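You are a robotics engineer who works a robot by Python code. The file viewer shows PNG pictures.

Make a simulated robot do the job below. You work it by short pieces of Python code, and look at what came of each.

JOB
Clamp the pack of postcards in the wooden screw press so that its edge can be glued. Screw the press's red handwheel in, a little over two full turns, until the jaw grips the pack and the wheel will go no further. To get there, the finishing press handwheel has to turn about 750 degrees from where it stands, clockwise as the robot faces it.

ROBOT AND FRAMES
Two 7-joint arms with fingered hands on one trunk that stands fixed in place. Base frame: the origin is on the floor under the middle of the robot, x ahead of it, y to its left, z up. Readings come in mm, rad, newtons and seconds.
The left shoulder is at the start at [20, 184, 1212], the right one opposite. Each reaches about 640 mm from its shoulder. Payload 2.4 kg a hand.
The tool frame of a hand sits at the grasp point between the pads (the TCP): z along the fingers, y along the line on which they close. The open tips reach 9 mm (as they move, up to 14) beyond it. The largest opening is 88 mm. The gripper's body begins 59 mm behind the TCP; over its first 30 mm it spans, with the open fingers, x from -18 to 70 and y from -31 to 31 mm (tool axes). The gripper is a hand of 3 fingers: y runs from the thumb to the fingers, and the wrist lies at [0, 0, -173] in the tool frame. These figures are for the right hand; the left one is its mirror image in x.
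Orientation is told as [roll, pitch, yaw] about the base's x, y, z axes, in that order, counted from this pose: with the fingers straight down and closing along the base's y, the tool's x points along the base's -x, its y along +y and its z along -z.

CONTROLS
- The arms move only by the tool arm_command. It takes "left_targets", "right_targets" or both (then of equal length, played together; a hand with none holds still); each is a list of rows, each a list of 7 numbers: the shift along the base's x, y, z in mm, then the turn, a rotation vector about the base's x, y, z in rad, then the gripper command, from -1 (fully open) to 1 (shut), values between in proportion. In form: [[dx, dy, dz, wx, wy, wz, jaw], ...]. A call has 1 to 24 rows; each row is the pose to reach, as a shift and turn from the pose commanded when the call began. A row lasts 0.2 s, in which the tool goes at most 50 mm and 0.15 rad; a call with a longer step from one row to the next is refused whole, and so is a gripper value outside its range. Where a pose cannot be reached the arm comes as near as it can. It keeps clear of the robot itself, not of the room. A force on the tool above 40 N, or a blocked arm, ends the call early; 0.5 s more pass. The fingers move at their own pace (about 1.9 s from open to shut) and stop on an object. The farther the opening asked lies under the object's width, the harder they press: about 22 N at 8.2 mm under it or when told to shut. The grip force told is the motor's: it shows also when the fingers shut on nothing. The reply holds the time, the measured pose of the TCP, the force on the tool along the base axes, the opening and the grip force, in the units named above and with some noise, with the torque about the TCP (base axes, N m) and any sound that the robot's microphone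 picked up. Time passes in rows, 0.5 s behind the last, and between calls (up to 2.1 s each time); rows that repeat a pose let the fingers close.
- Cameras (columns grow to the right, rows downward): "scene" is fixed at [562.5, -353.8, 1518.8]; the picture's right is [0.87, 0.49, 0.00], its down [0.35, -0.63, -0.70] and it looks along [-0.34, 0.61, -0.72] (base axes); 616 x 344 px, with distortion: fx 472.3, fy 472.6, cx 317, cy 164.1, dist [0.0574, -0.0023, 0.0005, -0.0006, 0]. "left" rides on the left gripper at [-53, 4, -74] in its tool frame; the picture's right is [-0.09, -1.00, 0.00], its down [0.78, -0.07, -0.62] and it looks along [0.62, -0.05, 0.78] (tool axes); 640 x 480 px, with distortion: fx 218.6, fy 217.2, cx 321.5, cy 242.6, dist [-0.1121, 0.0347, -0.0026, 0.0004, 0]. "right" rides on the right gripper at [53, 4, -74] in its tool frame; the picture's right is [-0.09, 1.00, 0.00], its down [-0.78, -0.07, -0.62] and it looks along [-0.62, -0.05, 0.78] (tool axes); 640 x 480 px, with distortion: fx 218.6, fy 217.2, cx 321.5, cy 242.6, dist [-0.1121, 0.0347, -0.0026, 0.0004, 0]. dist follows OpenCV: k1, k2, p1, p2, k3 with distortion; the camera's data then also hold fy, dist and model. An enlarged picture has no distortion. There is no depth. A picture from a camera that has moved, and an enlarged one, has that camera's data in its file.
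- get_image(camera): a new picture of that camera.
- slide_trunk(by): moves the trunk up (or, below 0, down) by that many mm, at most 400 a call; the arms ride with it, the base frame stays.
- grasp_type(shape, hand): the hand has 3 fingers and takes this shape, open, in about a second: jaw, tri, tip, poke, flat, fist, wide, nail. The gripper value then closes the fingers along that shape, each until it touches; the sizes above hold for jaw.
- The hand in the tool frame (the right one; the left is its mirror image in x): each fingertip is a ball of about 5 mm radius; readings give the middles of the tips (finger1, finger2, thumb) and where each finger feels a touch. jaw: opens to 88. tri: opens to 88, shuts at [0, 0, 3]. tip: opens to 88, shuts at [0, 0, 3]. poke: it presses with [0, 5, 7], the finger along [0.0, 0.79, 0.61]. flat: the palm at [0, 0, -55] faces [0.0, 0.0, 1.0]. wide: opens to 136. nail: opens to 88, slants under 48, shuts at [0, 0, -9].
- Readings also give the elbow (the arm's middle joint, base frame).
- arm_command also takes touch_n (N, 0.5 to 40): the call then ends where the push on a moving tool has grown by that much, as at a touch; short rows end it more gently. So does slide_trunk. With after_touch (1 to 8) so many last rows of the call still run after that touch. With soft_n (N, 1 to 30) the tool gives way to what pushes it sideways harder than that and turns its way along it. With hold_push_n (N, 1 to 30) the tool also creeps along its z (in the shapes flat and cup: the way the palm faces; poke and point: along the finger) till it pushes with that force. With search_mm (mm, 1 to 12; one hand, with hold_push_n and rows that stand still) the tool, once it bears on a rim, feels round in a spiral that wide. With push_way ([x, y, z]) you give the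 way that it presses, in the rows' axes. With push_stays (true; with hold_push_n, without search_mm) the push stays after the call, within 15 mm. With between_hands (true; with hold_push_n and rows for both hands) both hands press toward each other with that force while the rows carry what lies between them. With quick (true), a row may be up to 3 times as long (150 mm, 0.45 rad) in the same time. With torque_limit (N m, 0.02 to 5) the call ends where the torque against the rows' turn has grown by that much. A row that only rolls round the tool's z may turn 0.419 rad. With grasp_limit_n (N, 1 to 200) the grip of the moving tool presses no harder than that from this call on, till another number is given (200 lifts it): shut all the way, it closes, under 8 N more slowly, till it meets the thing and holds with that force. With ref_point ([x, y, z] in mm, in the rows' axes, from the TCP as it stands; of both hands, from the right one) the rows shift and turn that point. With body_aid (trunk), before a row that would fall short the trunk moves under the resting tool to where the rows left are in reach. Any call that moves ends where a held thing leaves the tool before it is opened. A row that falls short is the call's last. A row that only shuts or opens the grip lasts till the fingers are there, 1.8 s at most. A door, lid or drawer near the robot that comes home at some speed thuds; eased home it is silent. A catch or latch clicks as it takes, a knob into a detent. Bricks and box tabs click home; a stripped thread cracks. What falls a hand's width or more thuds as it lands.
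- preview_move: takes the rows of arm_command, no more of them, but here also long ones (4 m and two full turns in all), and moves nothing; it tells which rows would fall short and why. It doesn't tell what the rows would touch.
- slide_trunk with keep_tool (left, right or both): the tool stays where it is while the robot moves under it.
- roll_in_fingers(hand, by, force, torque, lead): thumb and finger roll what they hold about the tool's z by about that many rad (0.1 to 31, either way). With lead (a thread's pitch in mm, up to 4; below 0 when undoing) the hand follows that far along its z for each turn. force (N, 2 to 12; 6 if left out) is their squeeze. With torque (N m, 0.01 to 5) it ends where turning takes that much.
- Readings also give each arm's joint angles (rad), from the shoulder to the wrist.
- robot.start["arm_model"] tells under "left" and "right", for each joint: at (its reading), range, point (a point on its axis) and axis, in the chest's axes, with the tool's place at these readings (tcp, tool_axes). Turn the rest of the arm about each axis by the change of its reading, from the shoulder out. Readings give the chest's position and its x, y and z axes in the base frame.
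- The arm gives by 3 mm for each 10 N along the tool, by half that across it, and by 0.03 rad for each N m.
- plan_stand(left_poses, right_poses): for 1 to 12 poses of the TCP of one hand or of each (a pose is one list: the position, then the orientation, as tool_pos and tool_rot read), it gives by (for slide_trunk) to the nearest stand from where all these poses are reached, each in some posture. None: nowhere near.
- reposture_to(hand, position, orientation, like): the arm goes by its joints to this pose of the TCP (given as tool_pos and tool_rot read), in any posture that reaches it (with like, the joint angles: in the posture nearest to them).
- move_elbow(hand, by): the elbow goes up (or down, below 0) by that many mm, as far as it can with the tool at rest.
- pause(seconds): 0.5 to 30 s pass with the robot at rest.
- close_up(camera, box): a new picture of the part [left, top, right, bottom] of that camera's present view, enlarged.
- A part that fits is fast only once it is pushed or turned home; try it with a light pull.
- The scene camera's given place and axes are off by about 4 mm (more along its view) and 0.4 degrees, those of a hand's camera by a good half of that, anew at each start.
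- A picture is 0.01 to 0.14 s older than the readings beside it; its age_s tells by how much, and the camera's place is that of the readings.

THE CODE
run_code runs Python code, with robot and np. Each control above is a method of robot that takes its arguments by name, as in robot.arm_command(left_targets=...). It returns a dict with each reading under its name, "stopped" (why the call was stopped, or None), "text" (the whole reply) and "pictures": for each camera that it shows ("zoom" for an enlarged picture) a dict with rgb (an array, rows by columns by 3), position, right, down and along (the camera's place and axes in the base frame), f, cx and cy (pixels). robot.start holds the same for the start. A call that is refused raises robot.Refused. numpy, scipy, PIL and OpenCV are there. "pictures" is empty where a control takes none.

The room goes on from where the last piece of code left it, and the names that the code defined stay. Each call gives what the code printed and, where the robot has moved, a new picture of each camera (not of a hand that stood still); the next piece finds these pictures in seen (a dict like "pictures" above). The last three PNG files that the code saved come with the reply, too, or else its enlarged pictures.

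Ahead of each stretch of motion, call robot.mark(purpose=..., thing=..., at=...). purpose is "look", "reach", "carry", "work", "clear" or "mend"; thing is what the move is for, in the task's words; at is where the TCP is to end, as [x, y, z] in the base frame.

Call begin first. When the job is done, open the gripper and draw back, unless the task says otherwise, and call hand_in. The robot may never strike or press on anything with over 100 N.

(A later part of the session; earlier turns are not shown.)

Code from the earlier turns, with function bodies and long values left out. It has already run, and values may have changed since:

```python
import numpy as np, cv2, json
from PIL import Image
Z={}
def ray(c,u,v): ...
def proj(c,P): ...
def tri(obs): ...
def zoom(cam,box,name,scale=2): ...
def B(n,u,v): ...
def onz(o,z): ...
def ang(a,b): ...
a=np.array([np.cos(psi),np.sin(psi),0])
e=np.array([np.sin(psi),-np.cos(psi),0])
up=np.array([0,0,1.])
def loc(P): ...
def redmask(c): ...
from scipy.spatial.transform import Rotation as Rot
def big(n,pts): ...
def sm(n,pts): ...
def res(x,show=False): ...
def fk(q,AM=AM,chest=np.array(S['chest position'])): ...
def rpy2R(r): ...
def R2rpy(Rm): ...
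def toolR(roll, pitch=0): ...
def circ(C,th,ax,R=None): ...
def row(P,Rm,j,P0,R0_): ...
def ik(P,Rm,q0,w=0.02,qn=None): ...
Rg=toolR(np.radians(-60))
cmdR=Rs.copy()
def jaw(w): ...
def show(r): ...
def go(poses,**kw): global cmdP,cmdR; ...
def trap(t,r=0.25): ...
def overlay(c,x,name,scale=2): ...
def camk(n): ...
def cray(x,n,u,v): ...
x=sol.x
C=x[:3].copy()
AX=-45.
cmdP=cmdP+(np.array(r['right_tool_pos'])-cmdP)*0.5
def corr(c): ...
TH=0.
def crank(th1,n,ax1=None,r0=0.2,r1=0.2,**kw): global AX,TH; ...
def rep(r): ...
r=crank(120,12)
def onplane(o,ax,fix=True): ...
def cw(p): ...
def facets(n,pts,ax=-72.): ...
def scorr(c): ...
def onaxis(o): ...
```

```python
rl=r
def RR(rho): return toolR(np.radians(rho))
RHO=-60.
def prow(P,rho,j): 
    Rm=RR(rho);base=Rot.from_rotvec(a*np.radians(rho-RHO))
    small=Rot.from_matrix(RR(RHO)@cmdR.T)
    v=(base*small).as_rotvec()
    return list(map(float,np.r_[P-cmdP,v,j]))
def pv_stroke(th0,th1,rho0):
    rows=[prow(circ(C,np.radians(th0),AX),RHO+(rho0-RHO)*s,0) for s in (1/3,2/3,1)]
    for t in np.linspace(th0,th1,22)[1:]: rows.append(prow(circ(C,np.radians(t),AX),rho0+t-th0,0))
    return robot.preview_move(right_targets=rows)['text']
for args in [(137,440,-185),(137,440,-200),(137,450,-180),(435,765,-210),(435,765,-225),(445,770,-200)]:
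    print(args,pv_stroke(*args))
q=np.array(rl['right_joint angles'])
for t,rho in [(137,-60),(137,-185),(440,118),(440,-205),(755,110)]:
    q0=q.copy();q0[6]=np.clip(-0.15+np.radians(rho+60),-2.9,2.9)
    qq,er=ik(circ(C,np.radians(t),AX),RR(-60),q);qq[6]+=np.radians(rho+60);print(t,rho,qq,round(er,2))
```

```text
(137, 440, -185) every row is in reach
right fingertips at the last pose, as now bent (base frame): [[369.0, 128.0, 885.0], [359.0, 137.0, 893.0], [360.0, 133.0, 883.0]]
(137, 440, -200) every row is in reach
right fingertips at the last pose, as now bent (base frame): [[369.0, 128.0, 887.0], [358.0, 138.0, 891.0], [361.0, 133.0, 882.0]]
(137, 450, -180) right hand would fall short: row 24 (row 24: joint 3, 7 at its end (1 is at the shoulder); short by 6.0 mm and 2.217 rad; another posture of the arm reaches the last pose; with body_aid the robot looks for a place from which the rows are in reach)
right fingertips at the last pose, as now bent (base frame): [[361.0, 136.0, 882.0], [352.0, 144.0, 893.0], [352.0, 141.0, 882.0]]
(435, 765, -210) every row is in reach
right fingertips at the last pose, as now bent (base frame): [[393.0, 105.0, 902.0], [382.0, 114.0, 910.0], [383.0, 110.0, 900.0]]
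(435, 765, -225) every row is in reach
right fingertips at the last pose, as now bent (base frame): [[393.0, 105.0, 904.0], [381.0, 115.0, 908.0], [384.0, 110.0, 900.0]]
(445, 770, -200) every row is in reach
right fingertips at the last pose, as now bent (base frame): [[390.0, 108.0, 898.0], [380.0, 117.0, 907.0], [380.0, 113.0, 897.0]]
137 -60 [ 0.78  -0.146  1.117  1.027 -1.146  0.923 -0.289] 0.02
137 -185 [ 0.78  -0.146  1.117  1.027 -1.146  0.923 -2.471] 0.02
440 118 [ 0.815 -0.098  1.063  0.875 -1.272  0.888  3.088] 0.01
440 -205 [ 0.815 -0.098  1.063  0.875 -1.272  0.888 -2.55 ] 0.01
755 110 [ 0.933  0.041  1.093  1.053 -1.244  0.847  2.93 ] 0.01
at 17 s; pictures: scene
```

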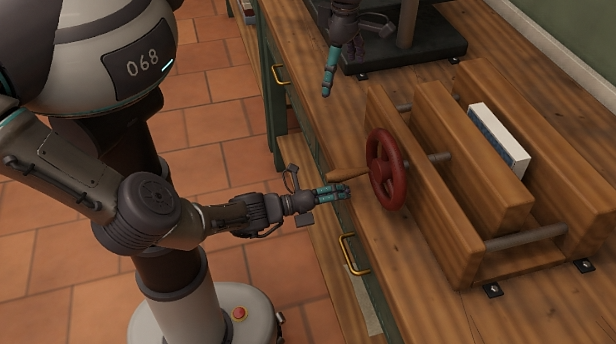

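```python
C=C-1.1*e-0.9*up;Rh=61.7
def go2(poses,**kw):
    # poses: (P, rho_deg, jaw)
    global cmdP,cmdR,RHO
    small=Rot.from_matrix(RR(RHO)@cmdR.T)
    rows=[]
    for P,rho,j in poses:
        an=np.radians(rho-RHO)
        v=(Rot.from_rotvec(a*an)*small).as_rotvec()
        if abs(an)>2.5:
            n=np.linalg.norm(v);alt=v-2*np.pi*v/n
            if np.linalg.norm(alt-a*an)<np.linalg.norm(v-a*an): v=alt
        rows.append(list(map(float,np.r_[P-cmdP,v,j])))
    if kw.pop('preview',False): return robot.preview_move(right_targets=rows)
    r=robot.arm_command(right_targets=rows,**kw)
    if r['stopped'] is None: cmdP,RHO=poses[-1][0].copy(),poses[-1][1];cmdR=RR(RHO)
    else:
        cmdP,cmdR=np.array(r['right_tool_pos']),rpy2R(r['right_tool_rot'])
        xx=cmdR[:,0];rho=np.degrees(np.arctan2(xx@e,xx@up));mid=(RHO+poses[-1][1])/2
        RHO=rho+360*round((mid-rho)/360)
    return r
TH=137.3;rho1=-192.
Hc=circ(C,np.radians(TH),AX);G=Hc+1.2*RR(rho1)[:,1]
p0=cmdP.copy();jo=jaw(50)
poses=[(p0,-60,jo)]
for s,rho in [(0.2,-62),(0.55,-68),(0.88,-76),(1,-84)]: poses.append((p0+(G-p0)*s,rho,jo))
for rho in (-99,-120,-142,-164,-182,-192): poses.append((G,rho,jo))
poses+=[(G,rho1,1.0),(G,rho1,1.0)]
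pv=go2(poses,preview=True);print(pv['text'])
if pv['text'].startswith('every row'):
    robot.mark(purpose='mend',thing="crank handle of the press's red handwheel",at=G.tolist())
    r=go2(poses);rep(r);print(G)
```

```text
every row is in reach
right fingertips at the last pose, as now bent (base frame): [[325.0, 172.0, 897.0], [322.0, 174.0, 912.0], [317.0, 176.0, 903.0]]
stopped: None
time_s: 23.8
right_tool_pos: [322.7, 173.5, 904.6]
right_tool_rot: [-1.584, -1.356, 2.372]
right_force: [2.1, 0.8, 0.4]
right_mean force: [0.32, 0.43, 0.55]
right_wrist_torque: [0.0, -0.01, -0.02]
right_opening: 15.6
right_gripper_force: 15.5
right_shape: jaw
right_fingertips: [[8.0, 13.6, 3.5], [-7.9, 11.9, 2.8], [0.7, -13.8, 3.0]]
right_touch: [[7.3, 9.8, 3.1], [-6.0, 9.4, 2.5], [0.7, -10.5, 1.4]]
right_joint angles: [0.948, -0.267, 0.775, 1.03, -0.848, 1.107, -2.463]
right_elbow: [192.9, -104.0, 1065.3]
right joints allow a turn about the tool's z of: [5.585, -0.698]
trunk travel left (down, up): [-425.0, 405.0]
chest position: [-0.4, 0.6, 1209.0]
tcp angle 137.7 radius 59.8 axial -44.1 | F rad -0.3 tan 0.5 ax 0.5 | Tz -0.01
[320.444 174.486 902.752]
at 24 s; pictures: scene, right
```

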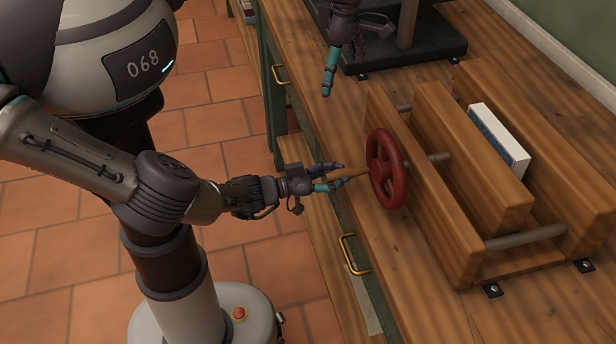

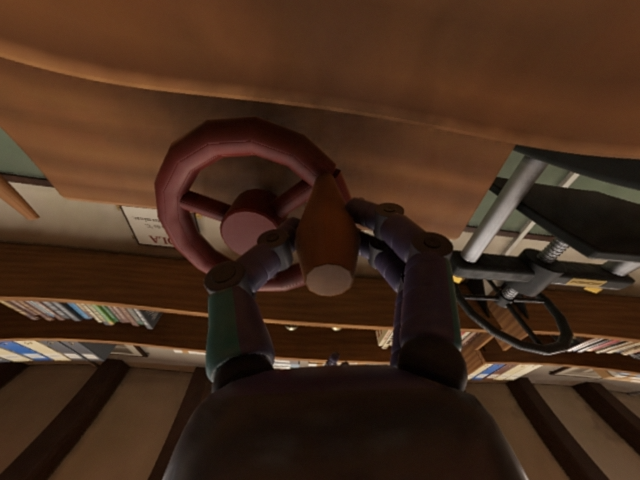

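```python
cmdP=cmdP+2.0*e+1.6*up
def prof(n,r0=0.15,r1=0.15):
    t=np.linspace(0,1,2001);v=np.minimum(1,np.minimum(t/max(r0,1e-6),(1-t)/max(r1,1e-6)));s=np.cumsum(v);s/=s[-1]
    return np.interp(np.arange(1,n+1)/n,t,s)
def crank2(th1,n,r0=0.15,r1=0.15,hold=0,**kw):
    global TH
    p0=cmdP.copy();rho0=RHO
    poses=[(C+Rot.from_rotvec(a*np.radians((th1-TH)*s)).apply(p0-C),rho0+(th1-TH)*s,1.0) for s in prof(n,r0,r1)]
    poses+=[poses[-1]]*hold
    if kw.get('preview'): return go2(poses,**kw)
    r=go2(poses,**kw);TH=TH+RHO-rho0
    return r
def ok(r):
    return r['stopped'] is None and np.linalg.norm(r['right_force'])<13 and 13<r['right_opening']<21 and len(r.get('right_touch',[]))==3
robot.mark(purpose='work',thing="press's red handwheel",at=circ(C,np.radians(435),AX).tolist())
r=crank2(286,21);rep(r)
if ok(r):
    pv=crank2(435,21,preview=True);print(pv['text'])
    if pv['text'].startswith('every row'):
        r=crank2(435,21);rep(r)
print(TH,RHO)
```

```text
stopped: None
time_s: 28.4
right_tool_pos: [365.4, 131.9, 1002.9]
right_tool_rot: [1.57, 0.815, -0.783]
right_force: [0.1, 2.9, 1.7]
right_wrist_torque: [0.01, -0.06, -0.06]
right_opening: 16.0
right_gripper_force: 21.7
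right_shape: jaw
right_fingertips: [[7.7, 13.3, 3.0], [-8.0, 9.8, 3.4], [0.1, -13.7, 1.8]]
right_touch: [[6.7, 10.9, 3.0], [-6.2, 8.6, 3.3], [-0.1, -11.2, 2.2]]
right_joint angles: [0.817, 0.19, 1.573, 1.58, -0.906, 0.66, -0.555]
right_elbow: [197.3, -203.2, 1049.5]
right joints allow a turn about the tool's z of: [6.109, -3.491]
trunk travel left (down, up): [-425.0, 405.0]
chest position: [0.8, 0.2, 1212.0]
tcp angle 284.8 radius 60.1 axial -43.5 | F rad 1.1 tan -2.3 ax 2.1 | Tz -0.04
every row is in reach
right fingertips at the last pose, as now bent (base frame): [[368.0, 131.0, 872.0], [358.0, 141.0, 879.0], [367.0, 131.0, 899.0]]
stopped: None
time_s: 32.9
right_tool_pos: [365.6, 131.5, 886.7]
right_tool_rot: [-1.572, -0.276, 2.364]
right_force: [3.3, 2.9, 1.1]
right_wrist_torque: [-0.03, 0.08, 0.0]
right_opening: 16.3
right_gripper_force: 22.4
right_shape: jaw
right_fingertips: [[7.7, 13.3, 3.0], [-8.0, 9.8, 3.4], [0.2, -13.5, 0.8]]
right_touch: [[7.1, 10.3, 2.4], [-7.0, 7.5, 2.1], [0.1, -10.7, 2.7]]
right_joint angles: [0.604, -0.035, 1.566, 0.873, -1.777, 0.637, 2.873]
right_elbow: [154.8, -152.5, 1016.1]
right joints allow a turn about the tool's z of: [0.175, -6.283]
trunk travel left (down, up): [-425.0, 405.0]
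chest position: [1.1, -0.0, 1212.1]
tcp angle 74.8 radius 60.3 axial -43.7 | F rad -1.0 tan -0.6 ax 4.4 | Tz 0.04
435.0 105.69999999999999
at 33 s; pictures: scene, right
```

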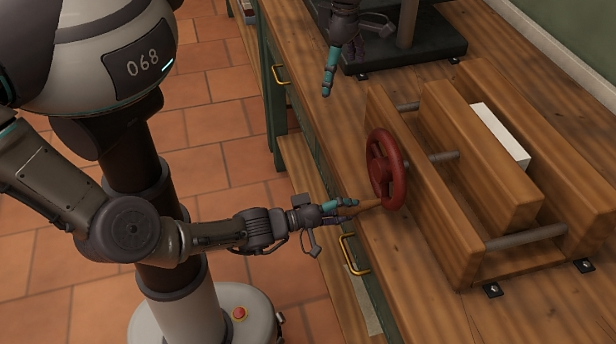

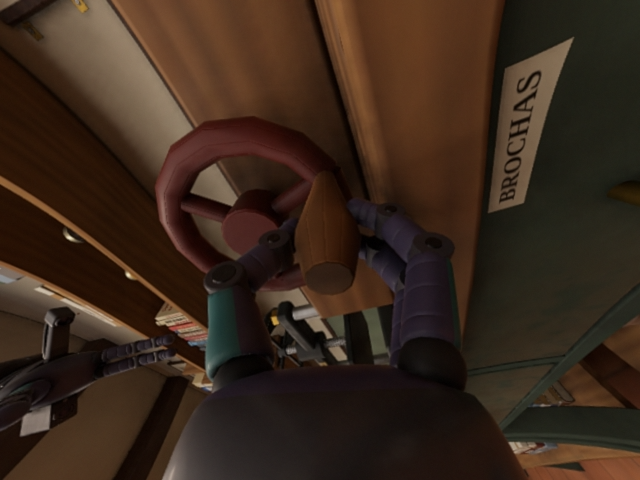

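```python
def L(P): d=P-C;return np.array([d@a,d@e,P[2]])
p,_=tri([(Z['s2'],247,296),B('r2',287,245)]);print('pull',L(p),_)
p,_=tri([(Z['s2'],238,253),B('r2',408,130)]);print('pull',L(p),_)
# bench edge as a line along e: intersect view planes in the (a,z) section
def sec(c,u,v):
    o,d=ray(c,u,v);return np.array([(o-C)@a,o[2]]),np.array([d@a,d[2]])
cur=corr(seen['right'])
def lcorr(c):
    c=dict(c);q=x[26:32];M=np.stack([c['right'],c['down'],c['along']],1);c['position']=c['position']+M@q[:3];return c
for nm,(c,u,v) in dict(left=(lcorr(Z['l1']),131,479),left2=(lcorr(Z['l1']),606,1),cur_top=(cur,322,40),cur_top2=(cur,365,195),cur_bot=(cur,490,150),q3=(corr(Z['q3']),50,200)).items():
    o,d=sec(c,u,v);print(nm,o,d,[ (round(float(o[0]+d[0]*(zz-o[1])/d[1]),1)) for zz in (845,850,855,860)],[ (round(float(o[1]+d[1]*(aa-o[0])/d[0]),1)) for aa in (-40,-35,-30)])
zoom('scene',[330,50,616,310],'s7');
```

```text
pull [-55.469  56.561 750.941] [5.2, 5.2]
pull [-43.915 -26.417 736.728] [1.7, 1.7]
left [ -10.75 1181.61] [-0.071 -0.959] [-35.6, -35.2, -34.9, -34.5] [785.5, 853.2, 920.9]
left2 [ -10.75 1181.61] [-0.067 -0.906] [-35.7, -35.3, -34.9, -34.6] [786.5, 854.0, 921.6]
cur_top [-117.408  870.082] [ 0.993 -0.043] [455.9, 341.6, 227.3, 113.0] [866.7, 866.5, 866.3]
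cur_top2 [-117.408  870.082] [ 0.882 -0.03 ] [611.9, 466.5, 321.1, 175.7] [867.4, 867.2, 867.1]
cur_bot [-117.408  870.082] [ 0.774 -0.497] [-78.3, -86.1, -93.9, -101.7] [820.4, 817.2, 814.0]
q3 [-117.048  974.84 ] [ 0.675 -0.661] [15.6, 10.5, 5.4, 0.2] [899.4, 894.5, 889.6]
at 33 s; pictures: big_s7.png
```

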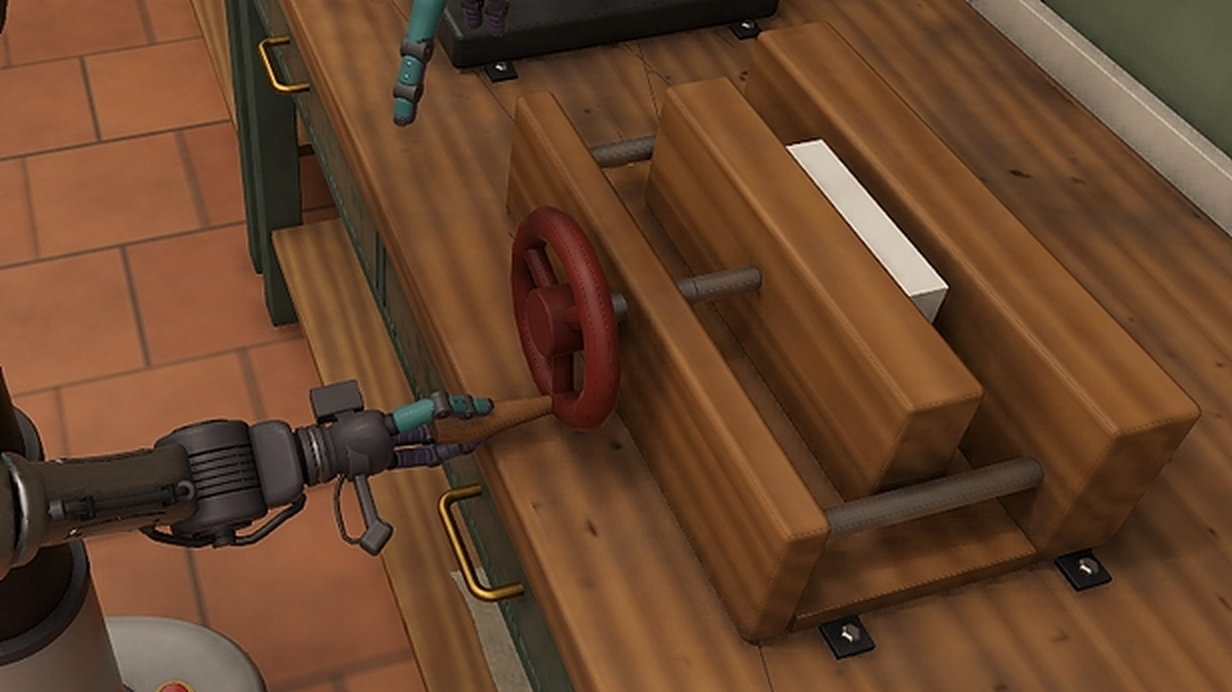

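```python
rho2=-222.;AX=-47.;TH=434.5
G=circ(C,np.radians(TH),AX,61.9)+0.5*RR(rho2)[:,1]
p0=cmdP.copy();Pm=circ(C,np.radians(TH),-54,61.9);jo=jaw(39)
steps=[4,8.4,18]+[23.5]*11+[20,12]
poses=[(p0,RHO,jaw(28))];rho=RHO
for i,s in enumerate(steps):
    rho-=s;poses.append((p0+(Pm-p0)*(0.6 if i==0 else 1),rho,jo))
poses+=[(G,rho2,jaw(35)),(G,rho2,1.0),(G,rho2,1.0)]
print(rho,len(poses))
pv=go2(poses,preview=True);print(pv['text'])
if pv['text'].startswith('every row'):
    robot.mark(purpose='reach',thing="crank handle of the press's red handwheel",at=G.tolist())
    r=go2(poses);rep(r);print(G)
```

```text
-215.20000000000002 20
every row is in reach
right fingertips at the last pose, as now bent (base frame): [[361.0, 135.0, 870.0], [355.0, 141.0, 884.0], [371.0, 124.0, 894.0]]
stopped: None
time_s: 40.0
right_tool_pos: [362.5, 130.6, 883.6]
right_tool_rot: [-1.572, -0.836, 2.366]
right_force: [1.4, 1.7, 0.7]
right_mean force: [0.4, 1.08, 0.2]
right_wrist_torque: [-0.02, 0.03, 0.01]
right_opening: 17.0
right_gripper_force: 22.3
right_shape: jaw
right_fingertips: [[7.8, 9.6, 2.7], [-7.8, 6.8, 3.6], [0.2, -18.2, 1.5]]
right_touch: [[6.9, 6.8, 3.2], [-5.7, 5.2, 1.3], [0.1, -15.8, 2.0]]
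right_joint angles: [0.394, -0.082, 2.025, 0.866, -2.449, 0.454, -2.615]
right_elbow: [123.4, -139.1, 998.0]
right joints allow a turn about the tool's z of: [5.76, -0.524]
trunk travel left (down, up): [-426.0, 404.0]
chest position: [1.1, 0.1, 1212.1]
tcp angle 76.9 radius 62.9 axial -46.5 | F rad -0.3 tan 0.4 ax 1.0 | Tz 0.01
[363.517 128.895 884.861]
at 40 s; pictures: scene, right
```

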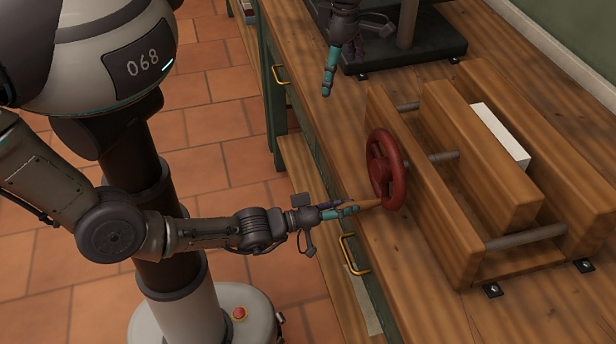

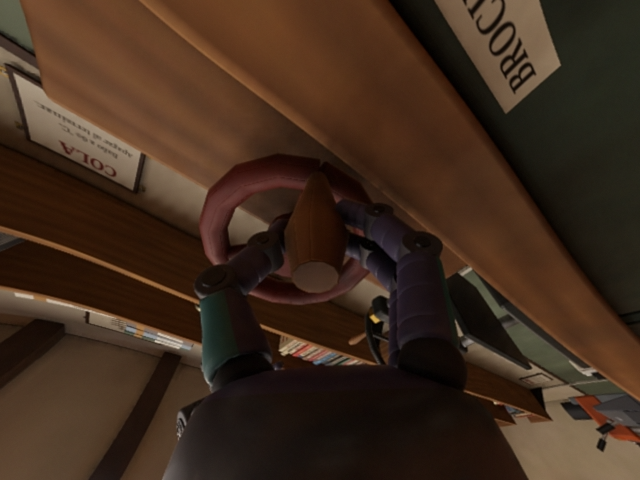

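```python
print('screw at jaw',onaxis(B('s7',761,277)))
for nm,o in [('pack b0',B('s5',1011,496)),('pack b1',B('s7',948,288)),('far0',B('s5',793,242)),('far1',B('s7',820,140)),('jaw back0',B('s4',698,152)),('jaw back1',B('s7',982,395)),('jaw front1',B('s7',912,413)),('jaw front far1',B('s7',668,88)),('back near',B('s7',1115,437)),('back far',B('s7',757,36))]:
    o=(scorr(o[0]),)+o[1:]
    print(nm,[L(onz(o,zz)).round(1) for zz in (970,985,1000)])
p0=cmdP.copy()
poses=[(C+Rot.from_rotvec(a*np.radians(t-TH)).apply(p0-C),RHO+t-TH,1.0) for t in np.linspace(TH,775,25)[1:]]
print(go2(poses,preview=True)['text'])
zoom('scene',[440,80,560,200],'s8');
```

```text
screw at jaw 153.9
pack b0 [array([243.1,  61.6, 970. ]), array([229.5,  73.5, 985. ]), array([ 216. ,   85.3, 1000. ])]
pack b1 [array([242.3,  62.3, 970. ]), array([228.8,  74.2, 985. ]), array([ 215.3,   86.1, 1000. ])]
far0 [array([243.2, -89.6, 970. ]), array([229.7, -73.6, 985. ]), array([ 216.2,  -57.6, 1000. ])]
far1 [array([241.7, -90.2, 970. ]), array([228.2, -74.2, 985. ]), array([ 214.8,  -58.1, 1000. ])]
jaw back0 [array([187.8, 141.6, 970. ]), array([175.8, 151.3, 985. ]), array([ 163.8,  161. , 1000. ])]
jaw back1 [array([210.6, 143. , 970. ]), array([198. , 152.7, 985. ]), array([ 185.4,  162.3, 1000. ])]
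jaw front1 [array([164.9, 143.6, 970. ]), array([153.5, 153.2, 985. ]), array([ 142.2,  162.9, 1000. ])]
jaw front far1 [array([ 166.2, -175.3,  970. ]), array([ 154.8, -156.9,  985. ]), array([ 143.4, -138.6, 1000. ])]
back near [array([263. , 189.7, 970. ]), array([249. , 198.1, 985. ]), array([ 234.9,  206.4, 1000. ])]
back far [array([ 261.1, -218.1,  970. ]), array([ 247.1, -198.6,  985. ]), array([ 233.1, -179. , 1000. ])]
every row is in reach
right fingertips at the last pose, as now bent (base frame): [[380.0, 116.0, 882.0], [371.0, 126.0, 891.0], [384.0, 111.0, 910.0]]
at 40 s; pictures: scene, big_s8.png
```

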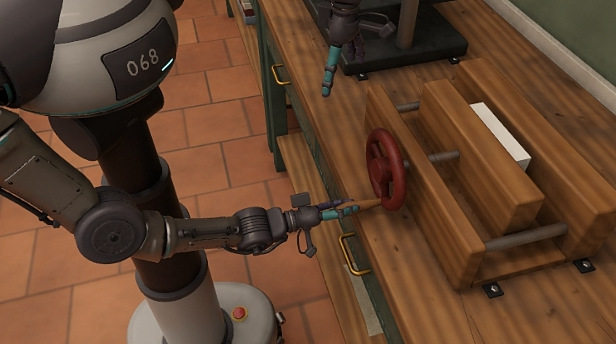

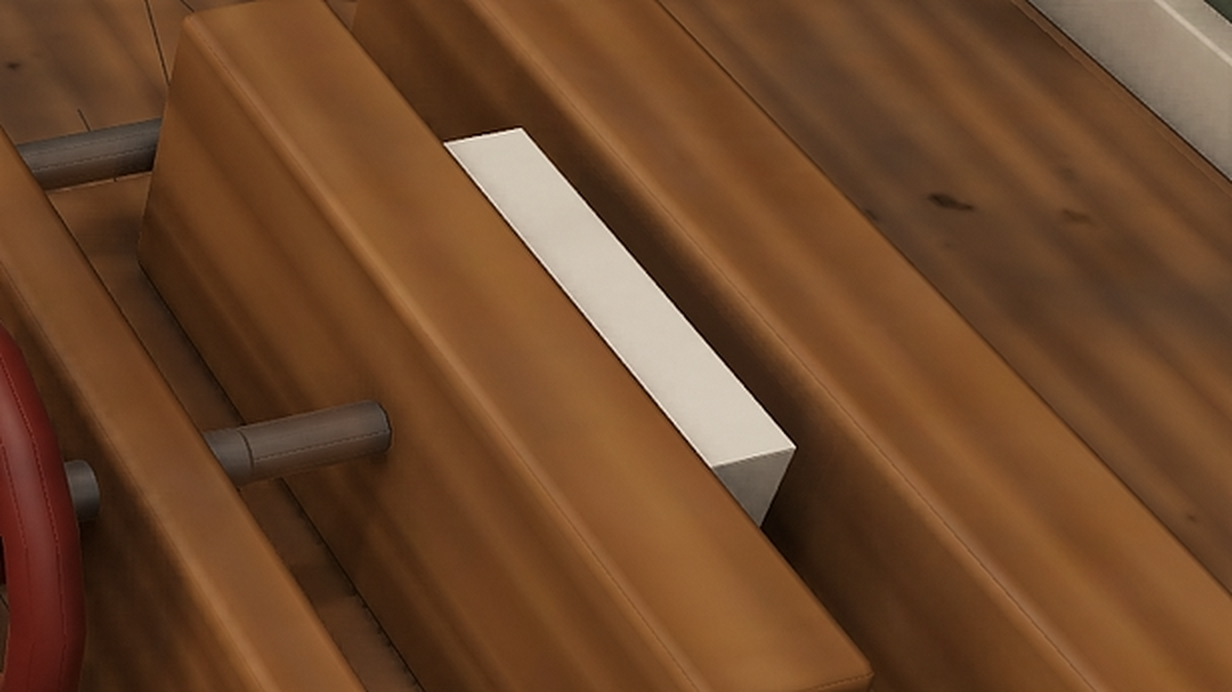

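```python
robot.mark(purpose='work',thing="press's red handwheel",at=circ(C,np.radians(750),AX).tolist())
r=crank2(582,21);rep(r)
if ok(r):
    pv=crank2(722,21,r1=0.25,preview=True);print(pv['text'])
    if pv['text'].startswith('every row'):
        r=crank2(722,21,r1=0.25);rep(r)
print(TH,RHO)
zoom('scene',[440,80,560,200],'s9');
```

```text
stopped: None
time_s: 44.6
right_tool_pos: [319.1, 174.3, 985.0]
right_tool_rot: [1.571, 0.265, -0.789]
right_force: [3.7, 2.2, -1.8]
right_wrist_torque: [-0.01, -0.08, 0.04]
right_opening: 16.4
right_gripper_force: 22.0
right_shape: jaw
right_fingertips: [[7.4, 8.3, 3.1], [-7.8, 5.8, 3.1], [0.2, -18.2, 1.5]]
right_touch: [[6.5, 6.0, 3.3], [-5.9, 4.3, 1.8], [-0.3, -16.3, 2.3]]
right_joint angles: [0.209, -0.096, 2.107, 1.504, -1.026, 0.293, -1.733]
right_elbow: [80.2, -139.5, 983.0]
right joints allow a turn about the tool's z of: [1.047, -2.618]
trunk travel left (down, up): [-426.0, 404.0]
chest position: [1.3, 0.2, 1212.1]
tcp angle 220.3 radius 62.1 axial -46.1 | F rad -2.0 tan -0.7 ax 4.2 | Tz -0.06
every row is in reach
right fingertips at the last pose, as now bent (base frame): [[405.0, 92.0, 938.0], [394.0, 103.0, 933.0], [391.0, 104.0, 959.0]]
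stopped: None
time_s: 49.0
right_tool_pos: [396.7, 97.0, 941.7]
right_tool_rot: [-1.567, 0.423, 2.357]
right_force: [3.5, 0.7, 2.8]
right_wrist_torque: [-0.01, 0.05, -0.01]
right_opening: 16.2
right_gripper_force: 21.9
right_shape: jaw
right_fingertips: [[7.4, 8.3, 3.1], [-8.8, 5.2, 2.8], [0.2, -18.2, 1.5]]
right_touch: [[6.9, 6.2, 3.5], [-5.5, 3.4, 2.1], [0.3, -16.4, 1.3]]
right_joint angles: [0.342, 0.042, 2.281, 1.26, 0.372, -0.105, -0.51]
right_elbow: [115.1, -174.8, 990.4]
right joints allow a turn about the tool's z of: [4.189, -3.84]
trunk travel left (down, up): [-426.0, 404.0]
chest position: [1.0, -0.3, 1212.1]
tcp angle 2.9 radius 62.3 axial -46.2 | F rad 1.8 tan -2.9 ax 3.0 | Tz 0.03
722.0 65.5
at 49 s; pictures: scene, right, big_s9.png
```

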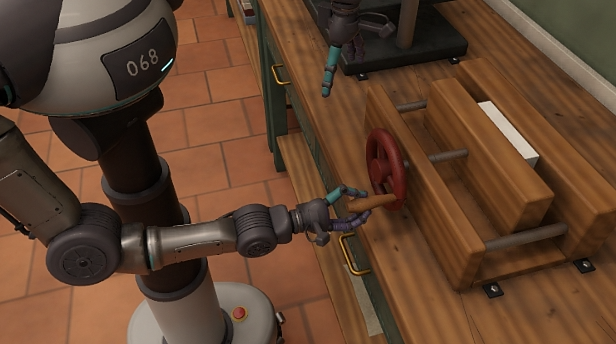

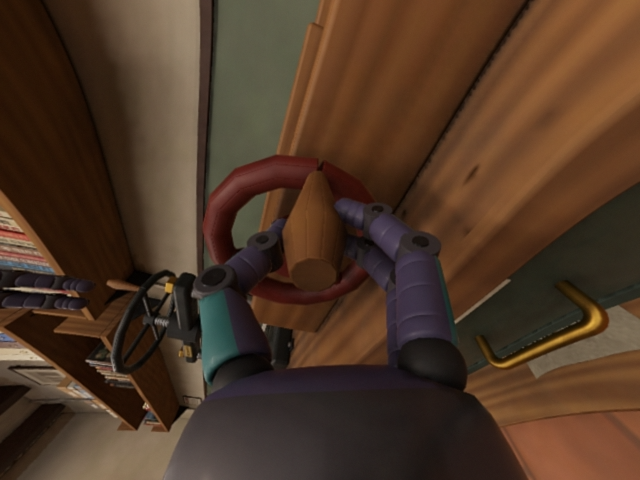

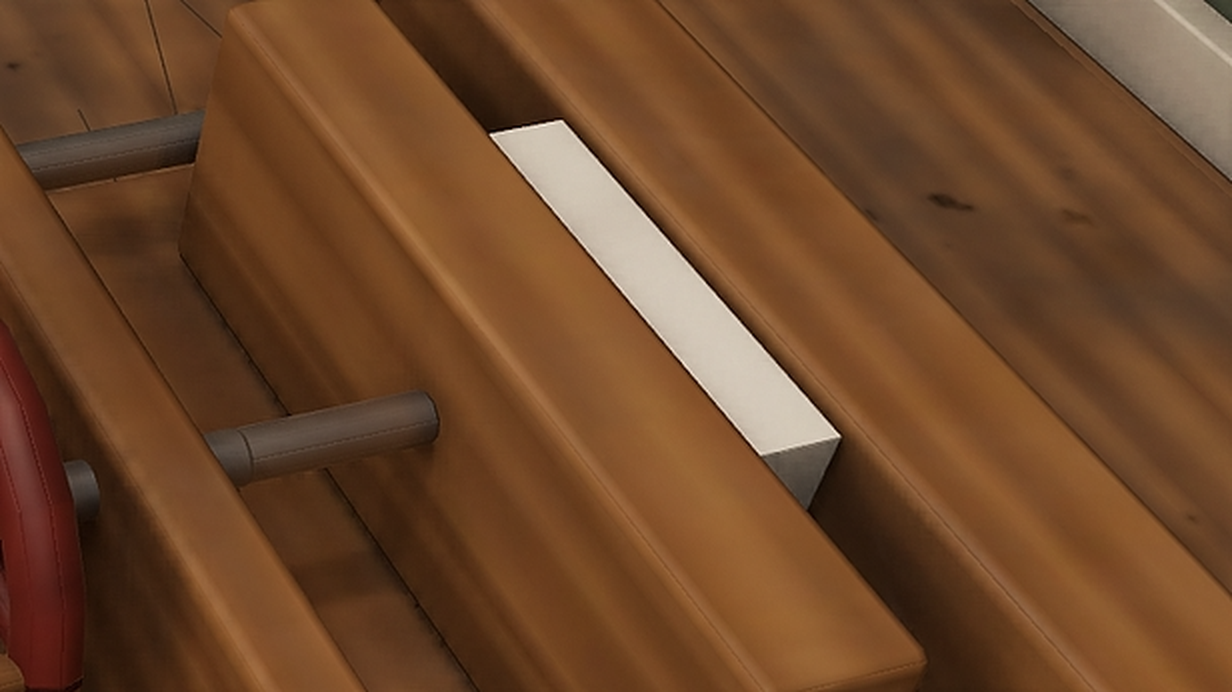

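```python
pv=crank2(778,22,r0=0.04,r1=0.04,preview=True);print(pv['text'])
if pv['text'].startswith('every row'):
    r=crank2(778,22,r0=0.04,r1=0.04,touch_n=12);rep(r)
print(TH,RHO)
zoom('scene',[440,80,560,200],'s10');zoom('right',[190,130,400,320],'q6');
```

```text
every row is in reach
right fingertips at the last pose, as now bent (base frame): [[378.0, 118.0, 881.0], [369.0, 127.0, 891.0], [382.0, 113.0, 908.0]]
stopped: stopped in row 18 (right hand): the force on the tool changed by as much as was asked; the commanded pose now lies on the row's line, as far along as the tool got
time_s: 53.0
right_tool_pos: [386.4, 107.4, 907.3]
right_tool_rot: [-1.578, -0.288, 2.361]
right_force: [-0.2, -1.1, 3.9]
right_wrist_torque: [0.04, 0.06, 0.0]
right_opening: 17.0
right_gripper_force: 21.7
right_shape: jaw
right_fingertips: [[8.7, 6.7, 3.9], [-8.7, 2.3, 2.0], [0.3, -19.9, 1.5]]
right_touch: [[7.7, 5.3, 2.6], [-4.5, 0.2, 1.4], [1.3, -16.9, 2.1]]
right_joint angles: [0.414, 0.014, 2.094, 1.031, 0.675, -0.333, 0.01]
right_elbow: [127.9, -165.2, 996.4]
right joints allow a turn about the tool's z of: [3.316, -3.84]
trunk travel left (down, up): [-426.0, 404.0]
chest position: [0.2, 0.9, 1211.2]
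stopped in row 18 (right hand): the force on the tool changed by as much as was asked; the commanded pose now lies on the row's line, as far along as the tool got
tcp angle 38.3 radius 60.6 axial -46.1 | F rad -1.9 tan -3.5 ax -0.9 | Tz 0.07
763.001197987925 106.50119798792497
at 53 s; pictures: scene, right, big_s10.png, big_q6.png
```

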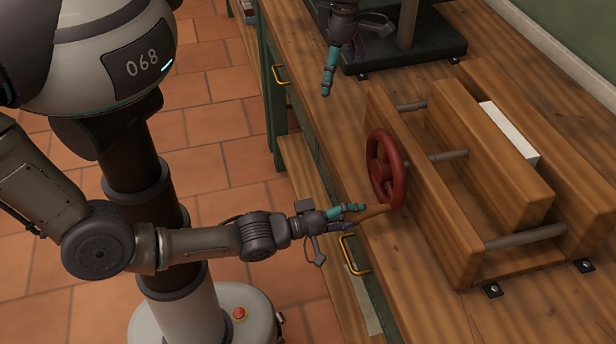

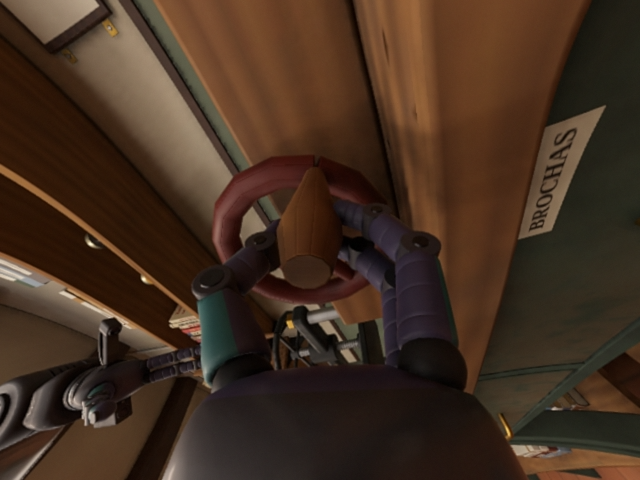

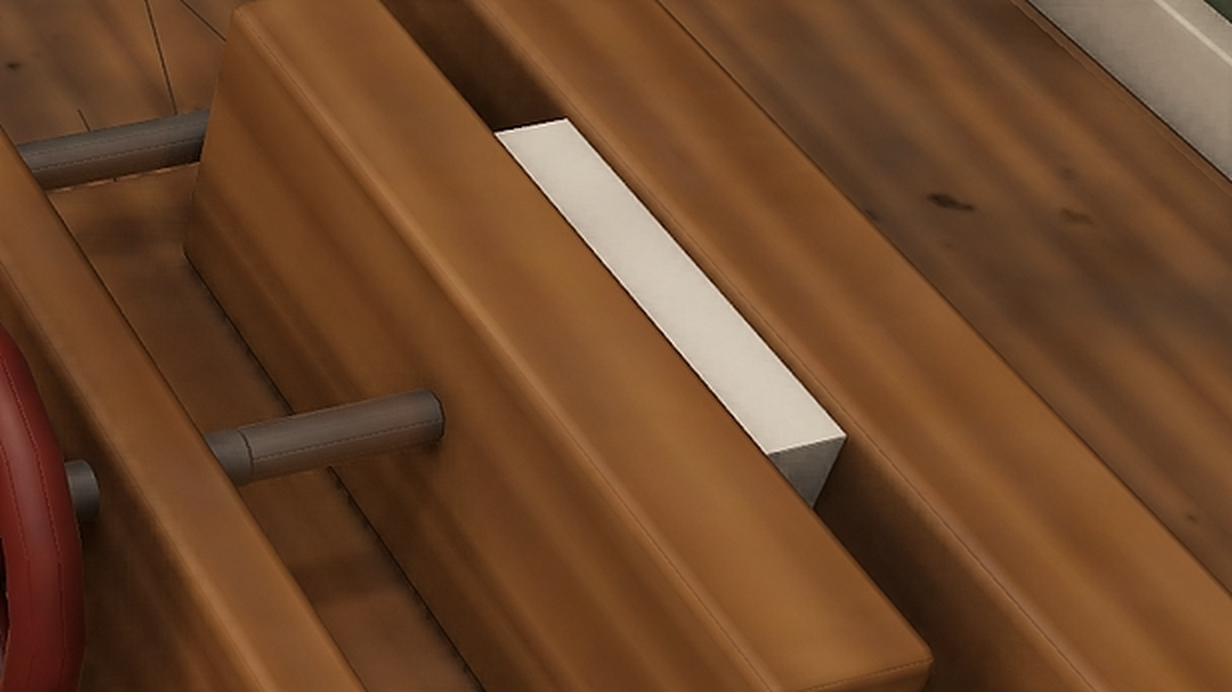

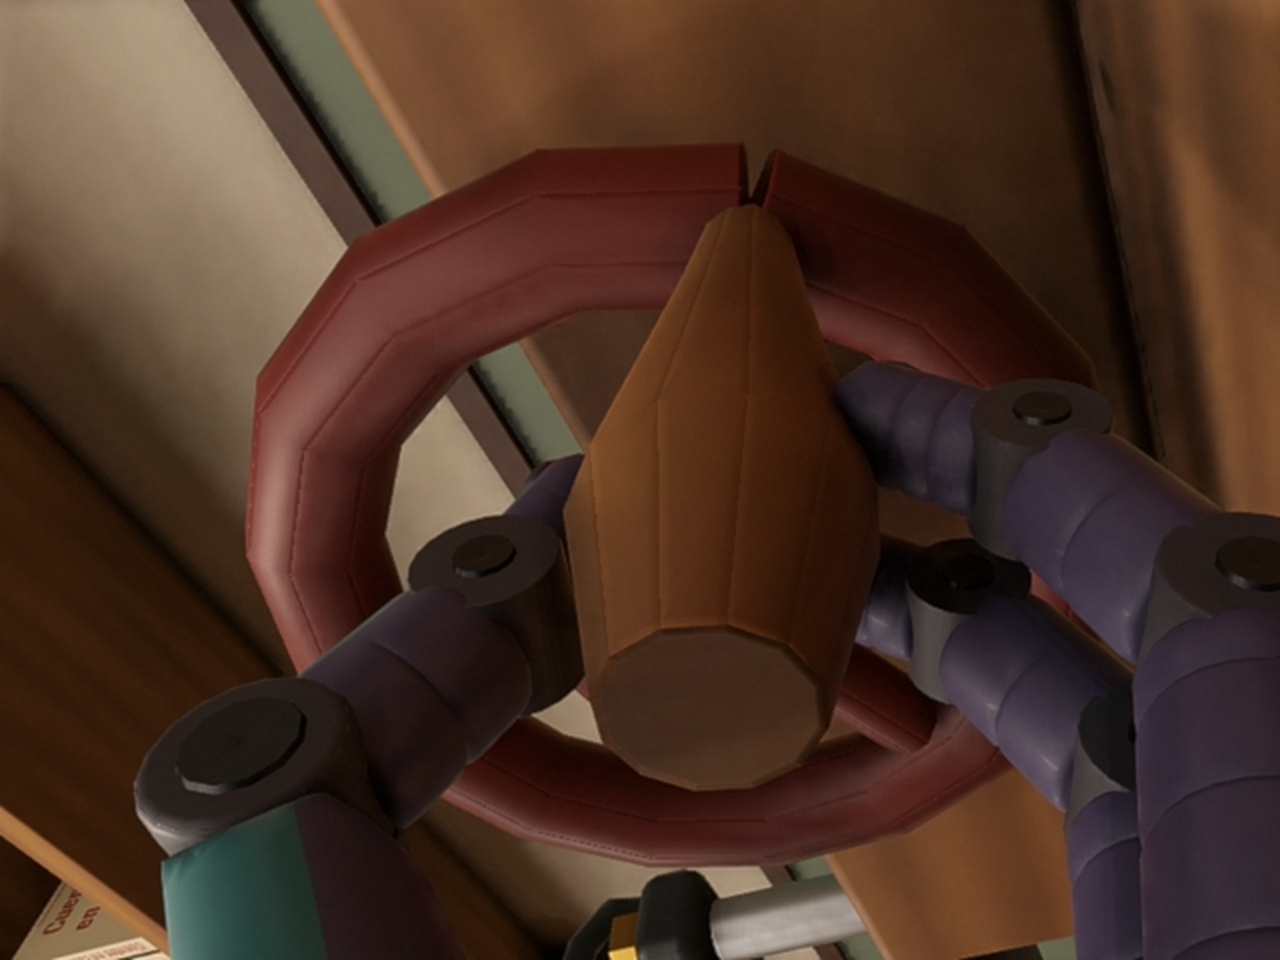

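```python
facets('q6',[(661,629),(727,625),(787,643),(824,680),(832,720),(811,757),(764,782),(703,790),(645,778),(603,747),(588,705),(609,661)])
zoom('scene',[335,160,425,240],'s11')
c=scorr(Z['s11'])
im=cv2.resize(c['rgb'],None,fx=2,fy=2,interpolation=cv2.INTER_CUBIC).copy()
for t in (20,25,30,35,40):
    u,v=proj(c,circ(C,np.radians(t),-72.5))[0];cv2.circle(im,(int(2*u+.5),int(2*v+.5)),3,(0,255,0) if t==30 else (255,255,0),-1)
Image.fromarray(im).save('ov.png')
```

```text
q6 centre [ 53.468 -31.003] angle 30.1 radius 61.8 r 8.15 phase 27.6 rel wheel 27.5
at 53 s; pictures: big_s11.png, ov.png
```

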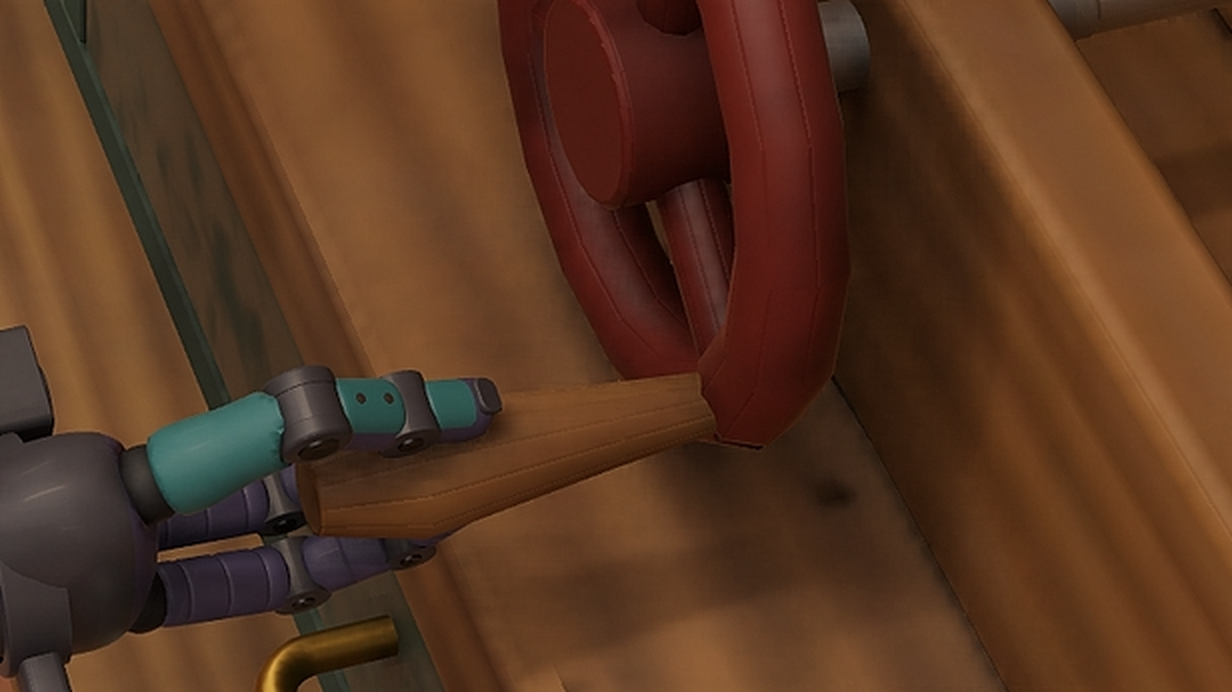

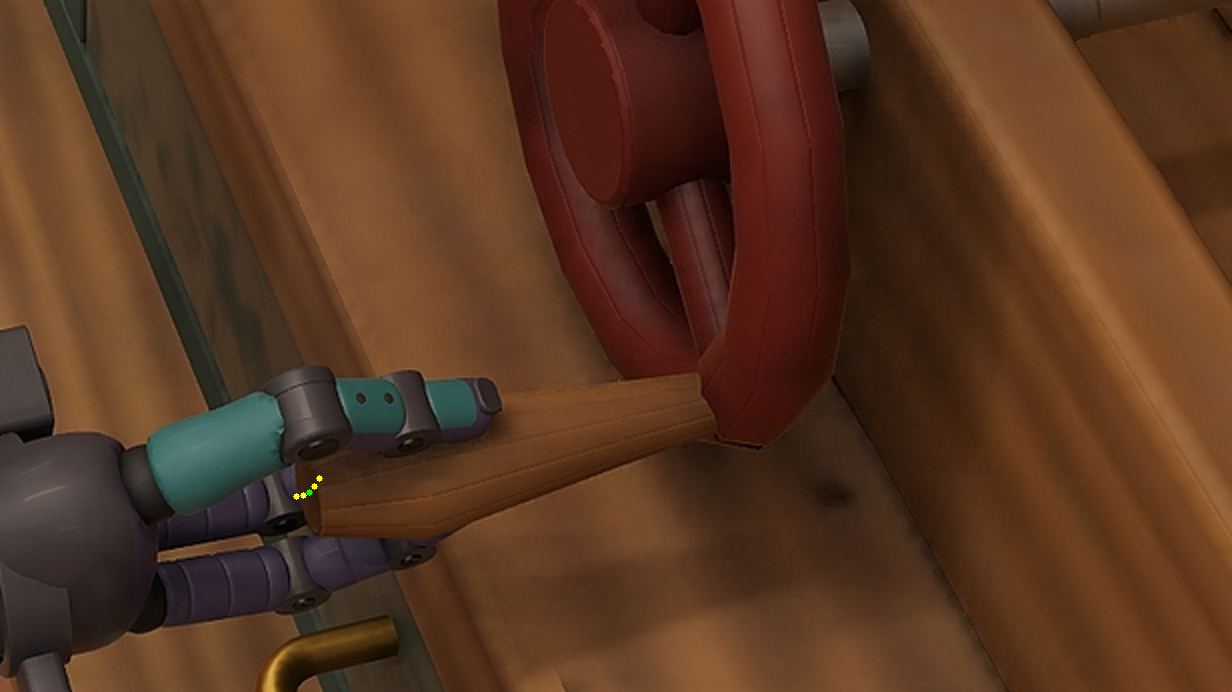

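```python
for nm,o in [('pack back near',B('s10',846,436)),('pack back far',B('s10',567,119)),('pack front',B('s10',769,453)),('jaw back',B('s10',932,662)),('cheek face',B('s10',925,505))]:
    o=(scorr(o[0]),)+o[1:];print(nm,L(onz(o,985)).round(1))
pb=L(onz((scorr(Z['s10']),)+B('s10',846,436)[1:],985))[0]
if pb>243:
    p0=cmdP.copy();end=p0-95*a+15*up
    poses=[(p0,RHO,jaw(46))]+[(p0-95*a*s+15*up*s**3,RHO,jaw(46+42*s)) for s in prof(8,0.35,0.35)]
    poses[-1]=(poses[-1][0],RHO,-1.0)
    pv=go2(poses,preview=True);print(pv['text'])
    if pv['text'].startswith('every row'):
        robot.mark(purpose='clear',thing="press's red handwheel",at=end.tolist())
        r=go2(poses);show(r)
        zoom('scene',[440,80,560,200],'s12');zoom('scene',[335,160,425,240],'s13');zoom('right',[230,110,400,260],'q7')
```

```text
pack back near [245.7  73.7 985. ]
pack back far [245.9 -74.  985. ]
pack front [221.2  73.6 985. ]
jaw back [217.7 151.7 985. ]
cheek face [250.4 102.8 985. ]
every row is in reach
right fingertips at the last pose, as now bent (base frame): [[325.0, 39.0, 913.0], [315.0, 48.0, 922.0], [325.0, 39.0, 941.0]]
stopped: None
time_s: 56.2
right_tool_pos: [321.0, 41.0, 921.9]
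right_tool_rot: [-1.573, -0.281, 2.358]
right_force: [1.0, 1.1, 0.3]
right_wrist_torque: [-0.01, 0.02, 0.02]
right_opening: 67.9
right_gripper_force: 0.0
right_shape: jaw
right_fingertips: [[7.6, 40.6, 4.7], [-8.4, 39.2, 4.6], [-0.2, -46.5, 2.6]]
right_joint angles: [0.068, 0.318, 2.258, 1.616, 0.679, -0.171, -0.136]
right_elbow: [53.9, -238.6, 980.2]
right joints allow a turn about the tool's z of: [3.665, -4.363]
trunk travel left (down, up): [-426.0, 404.0]
chest position: [0.6, 1.1, 1211.3]
at 56 s; pictures: scene, right, big_s12.png, big_s13.png, big_q7.png
```

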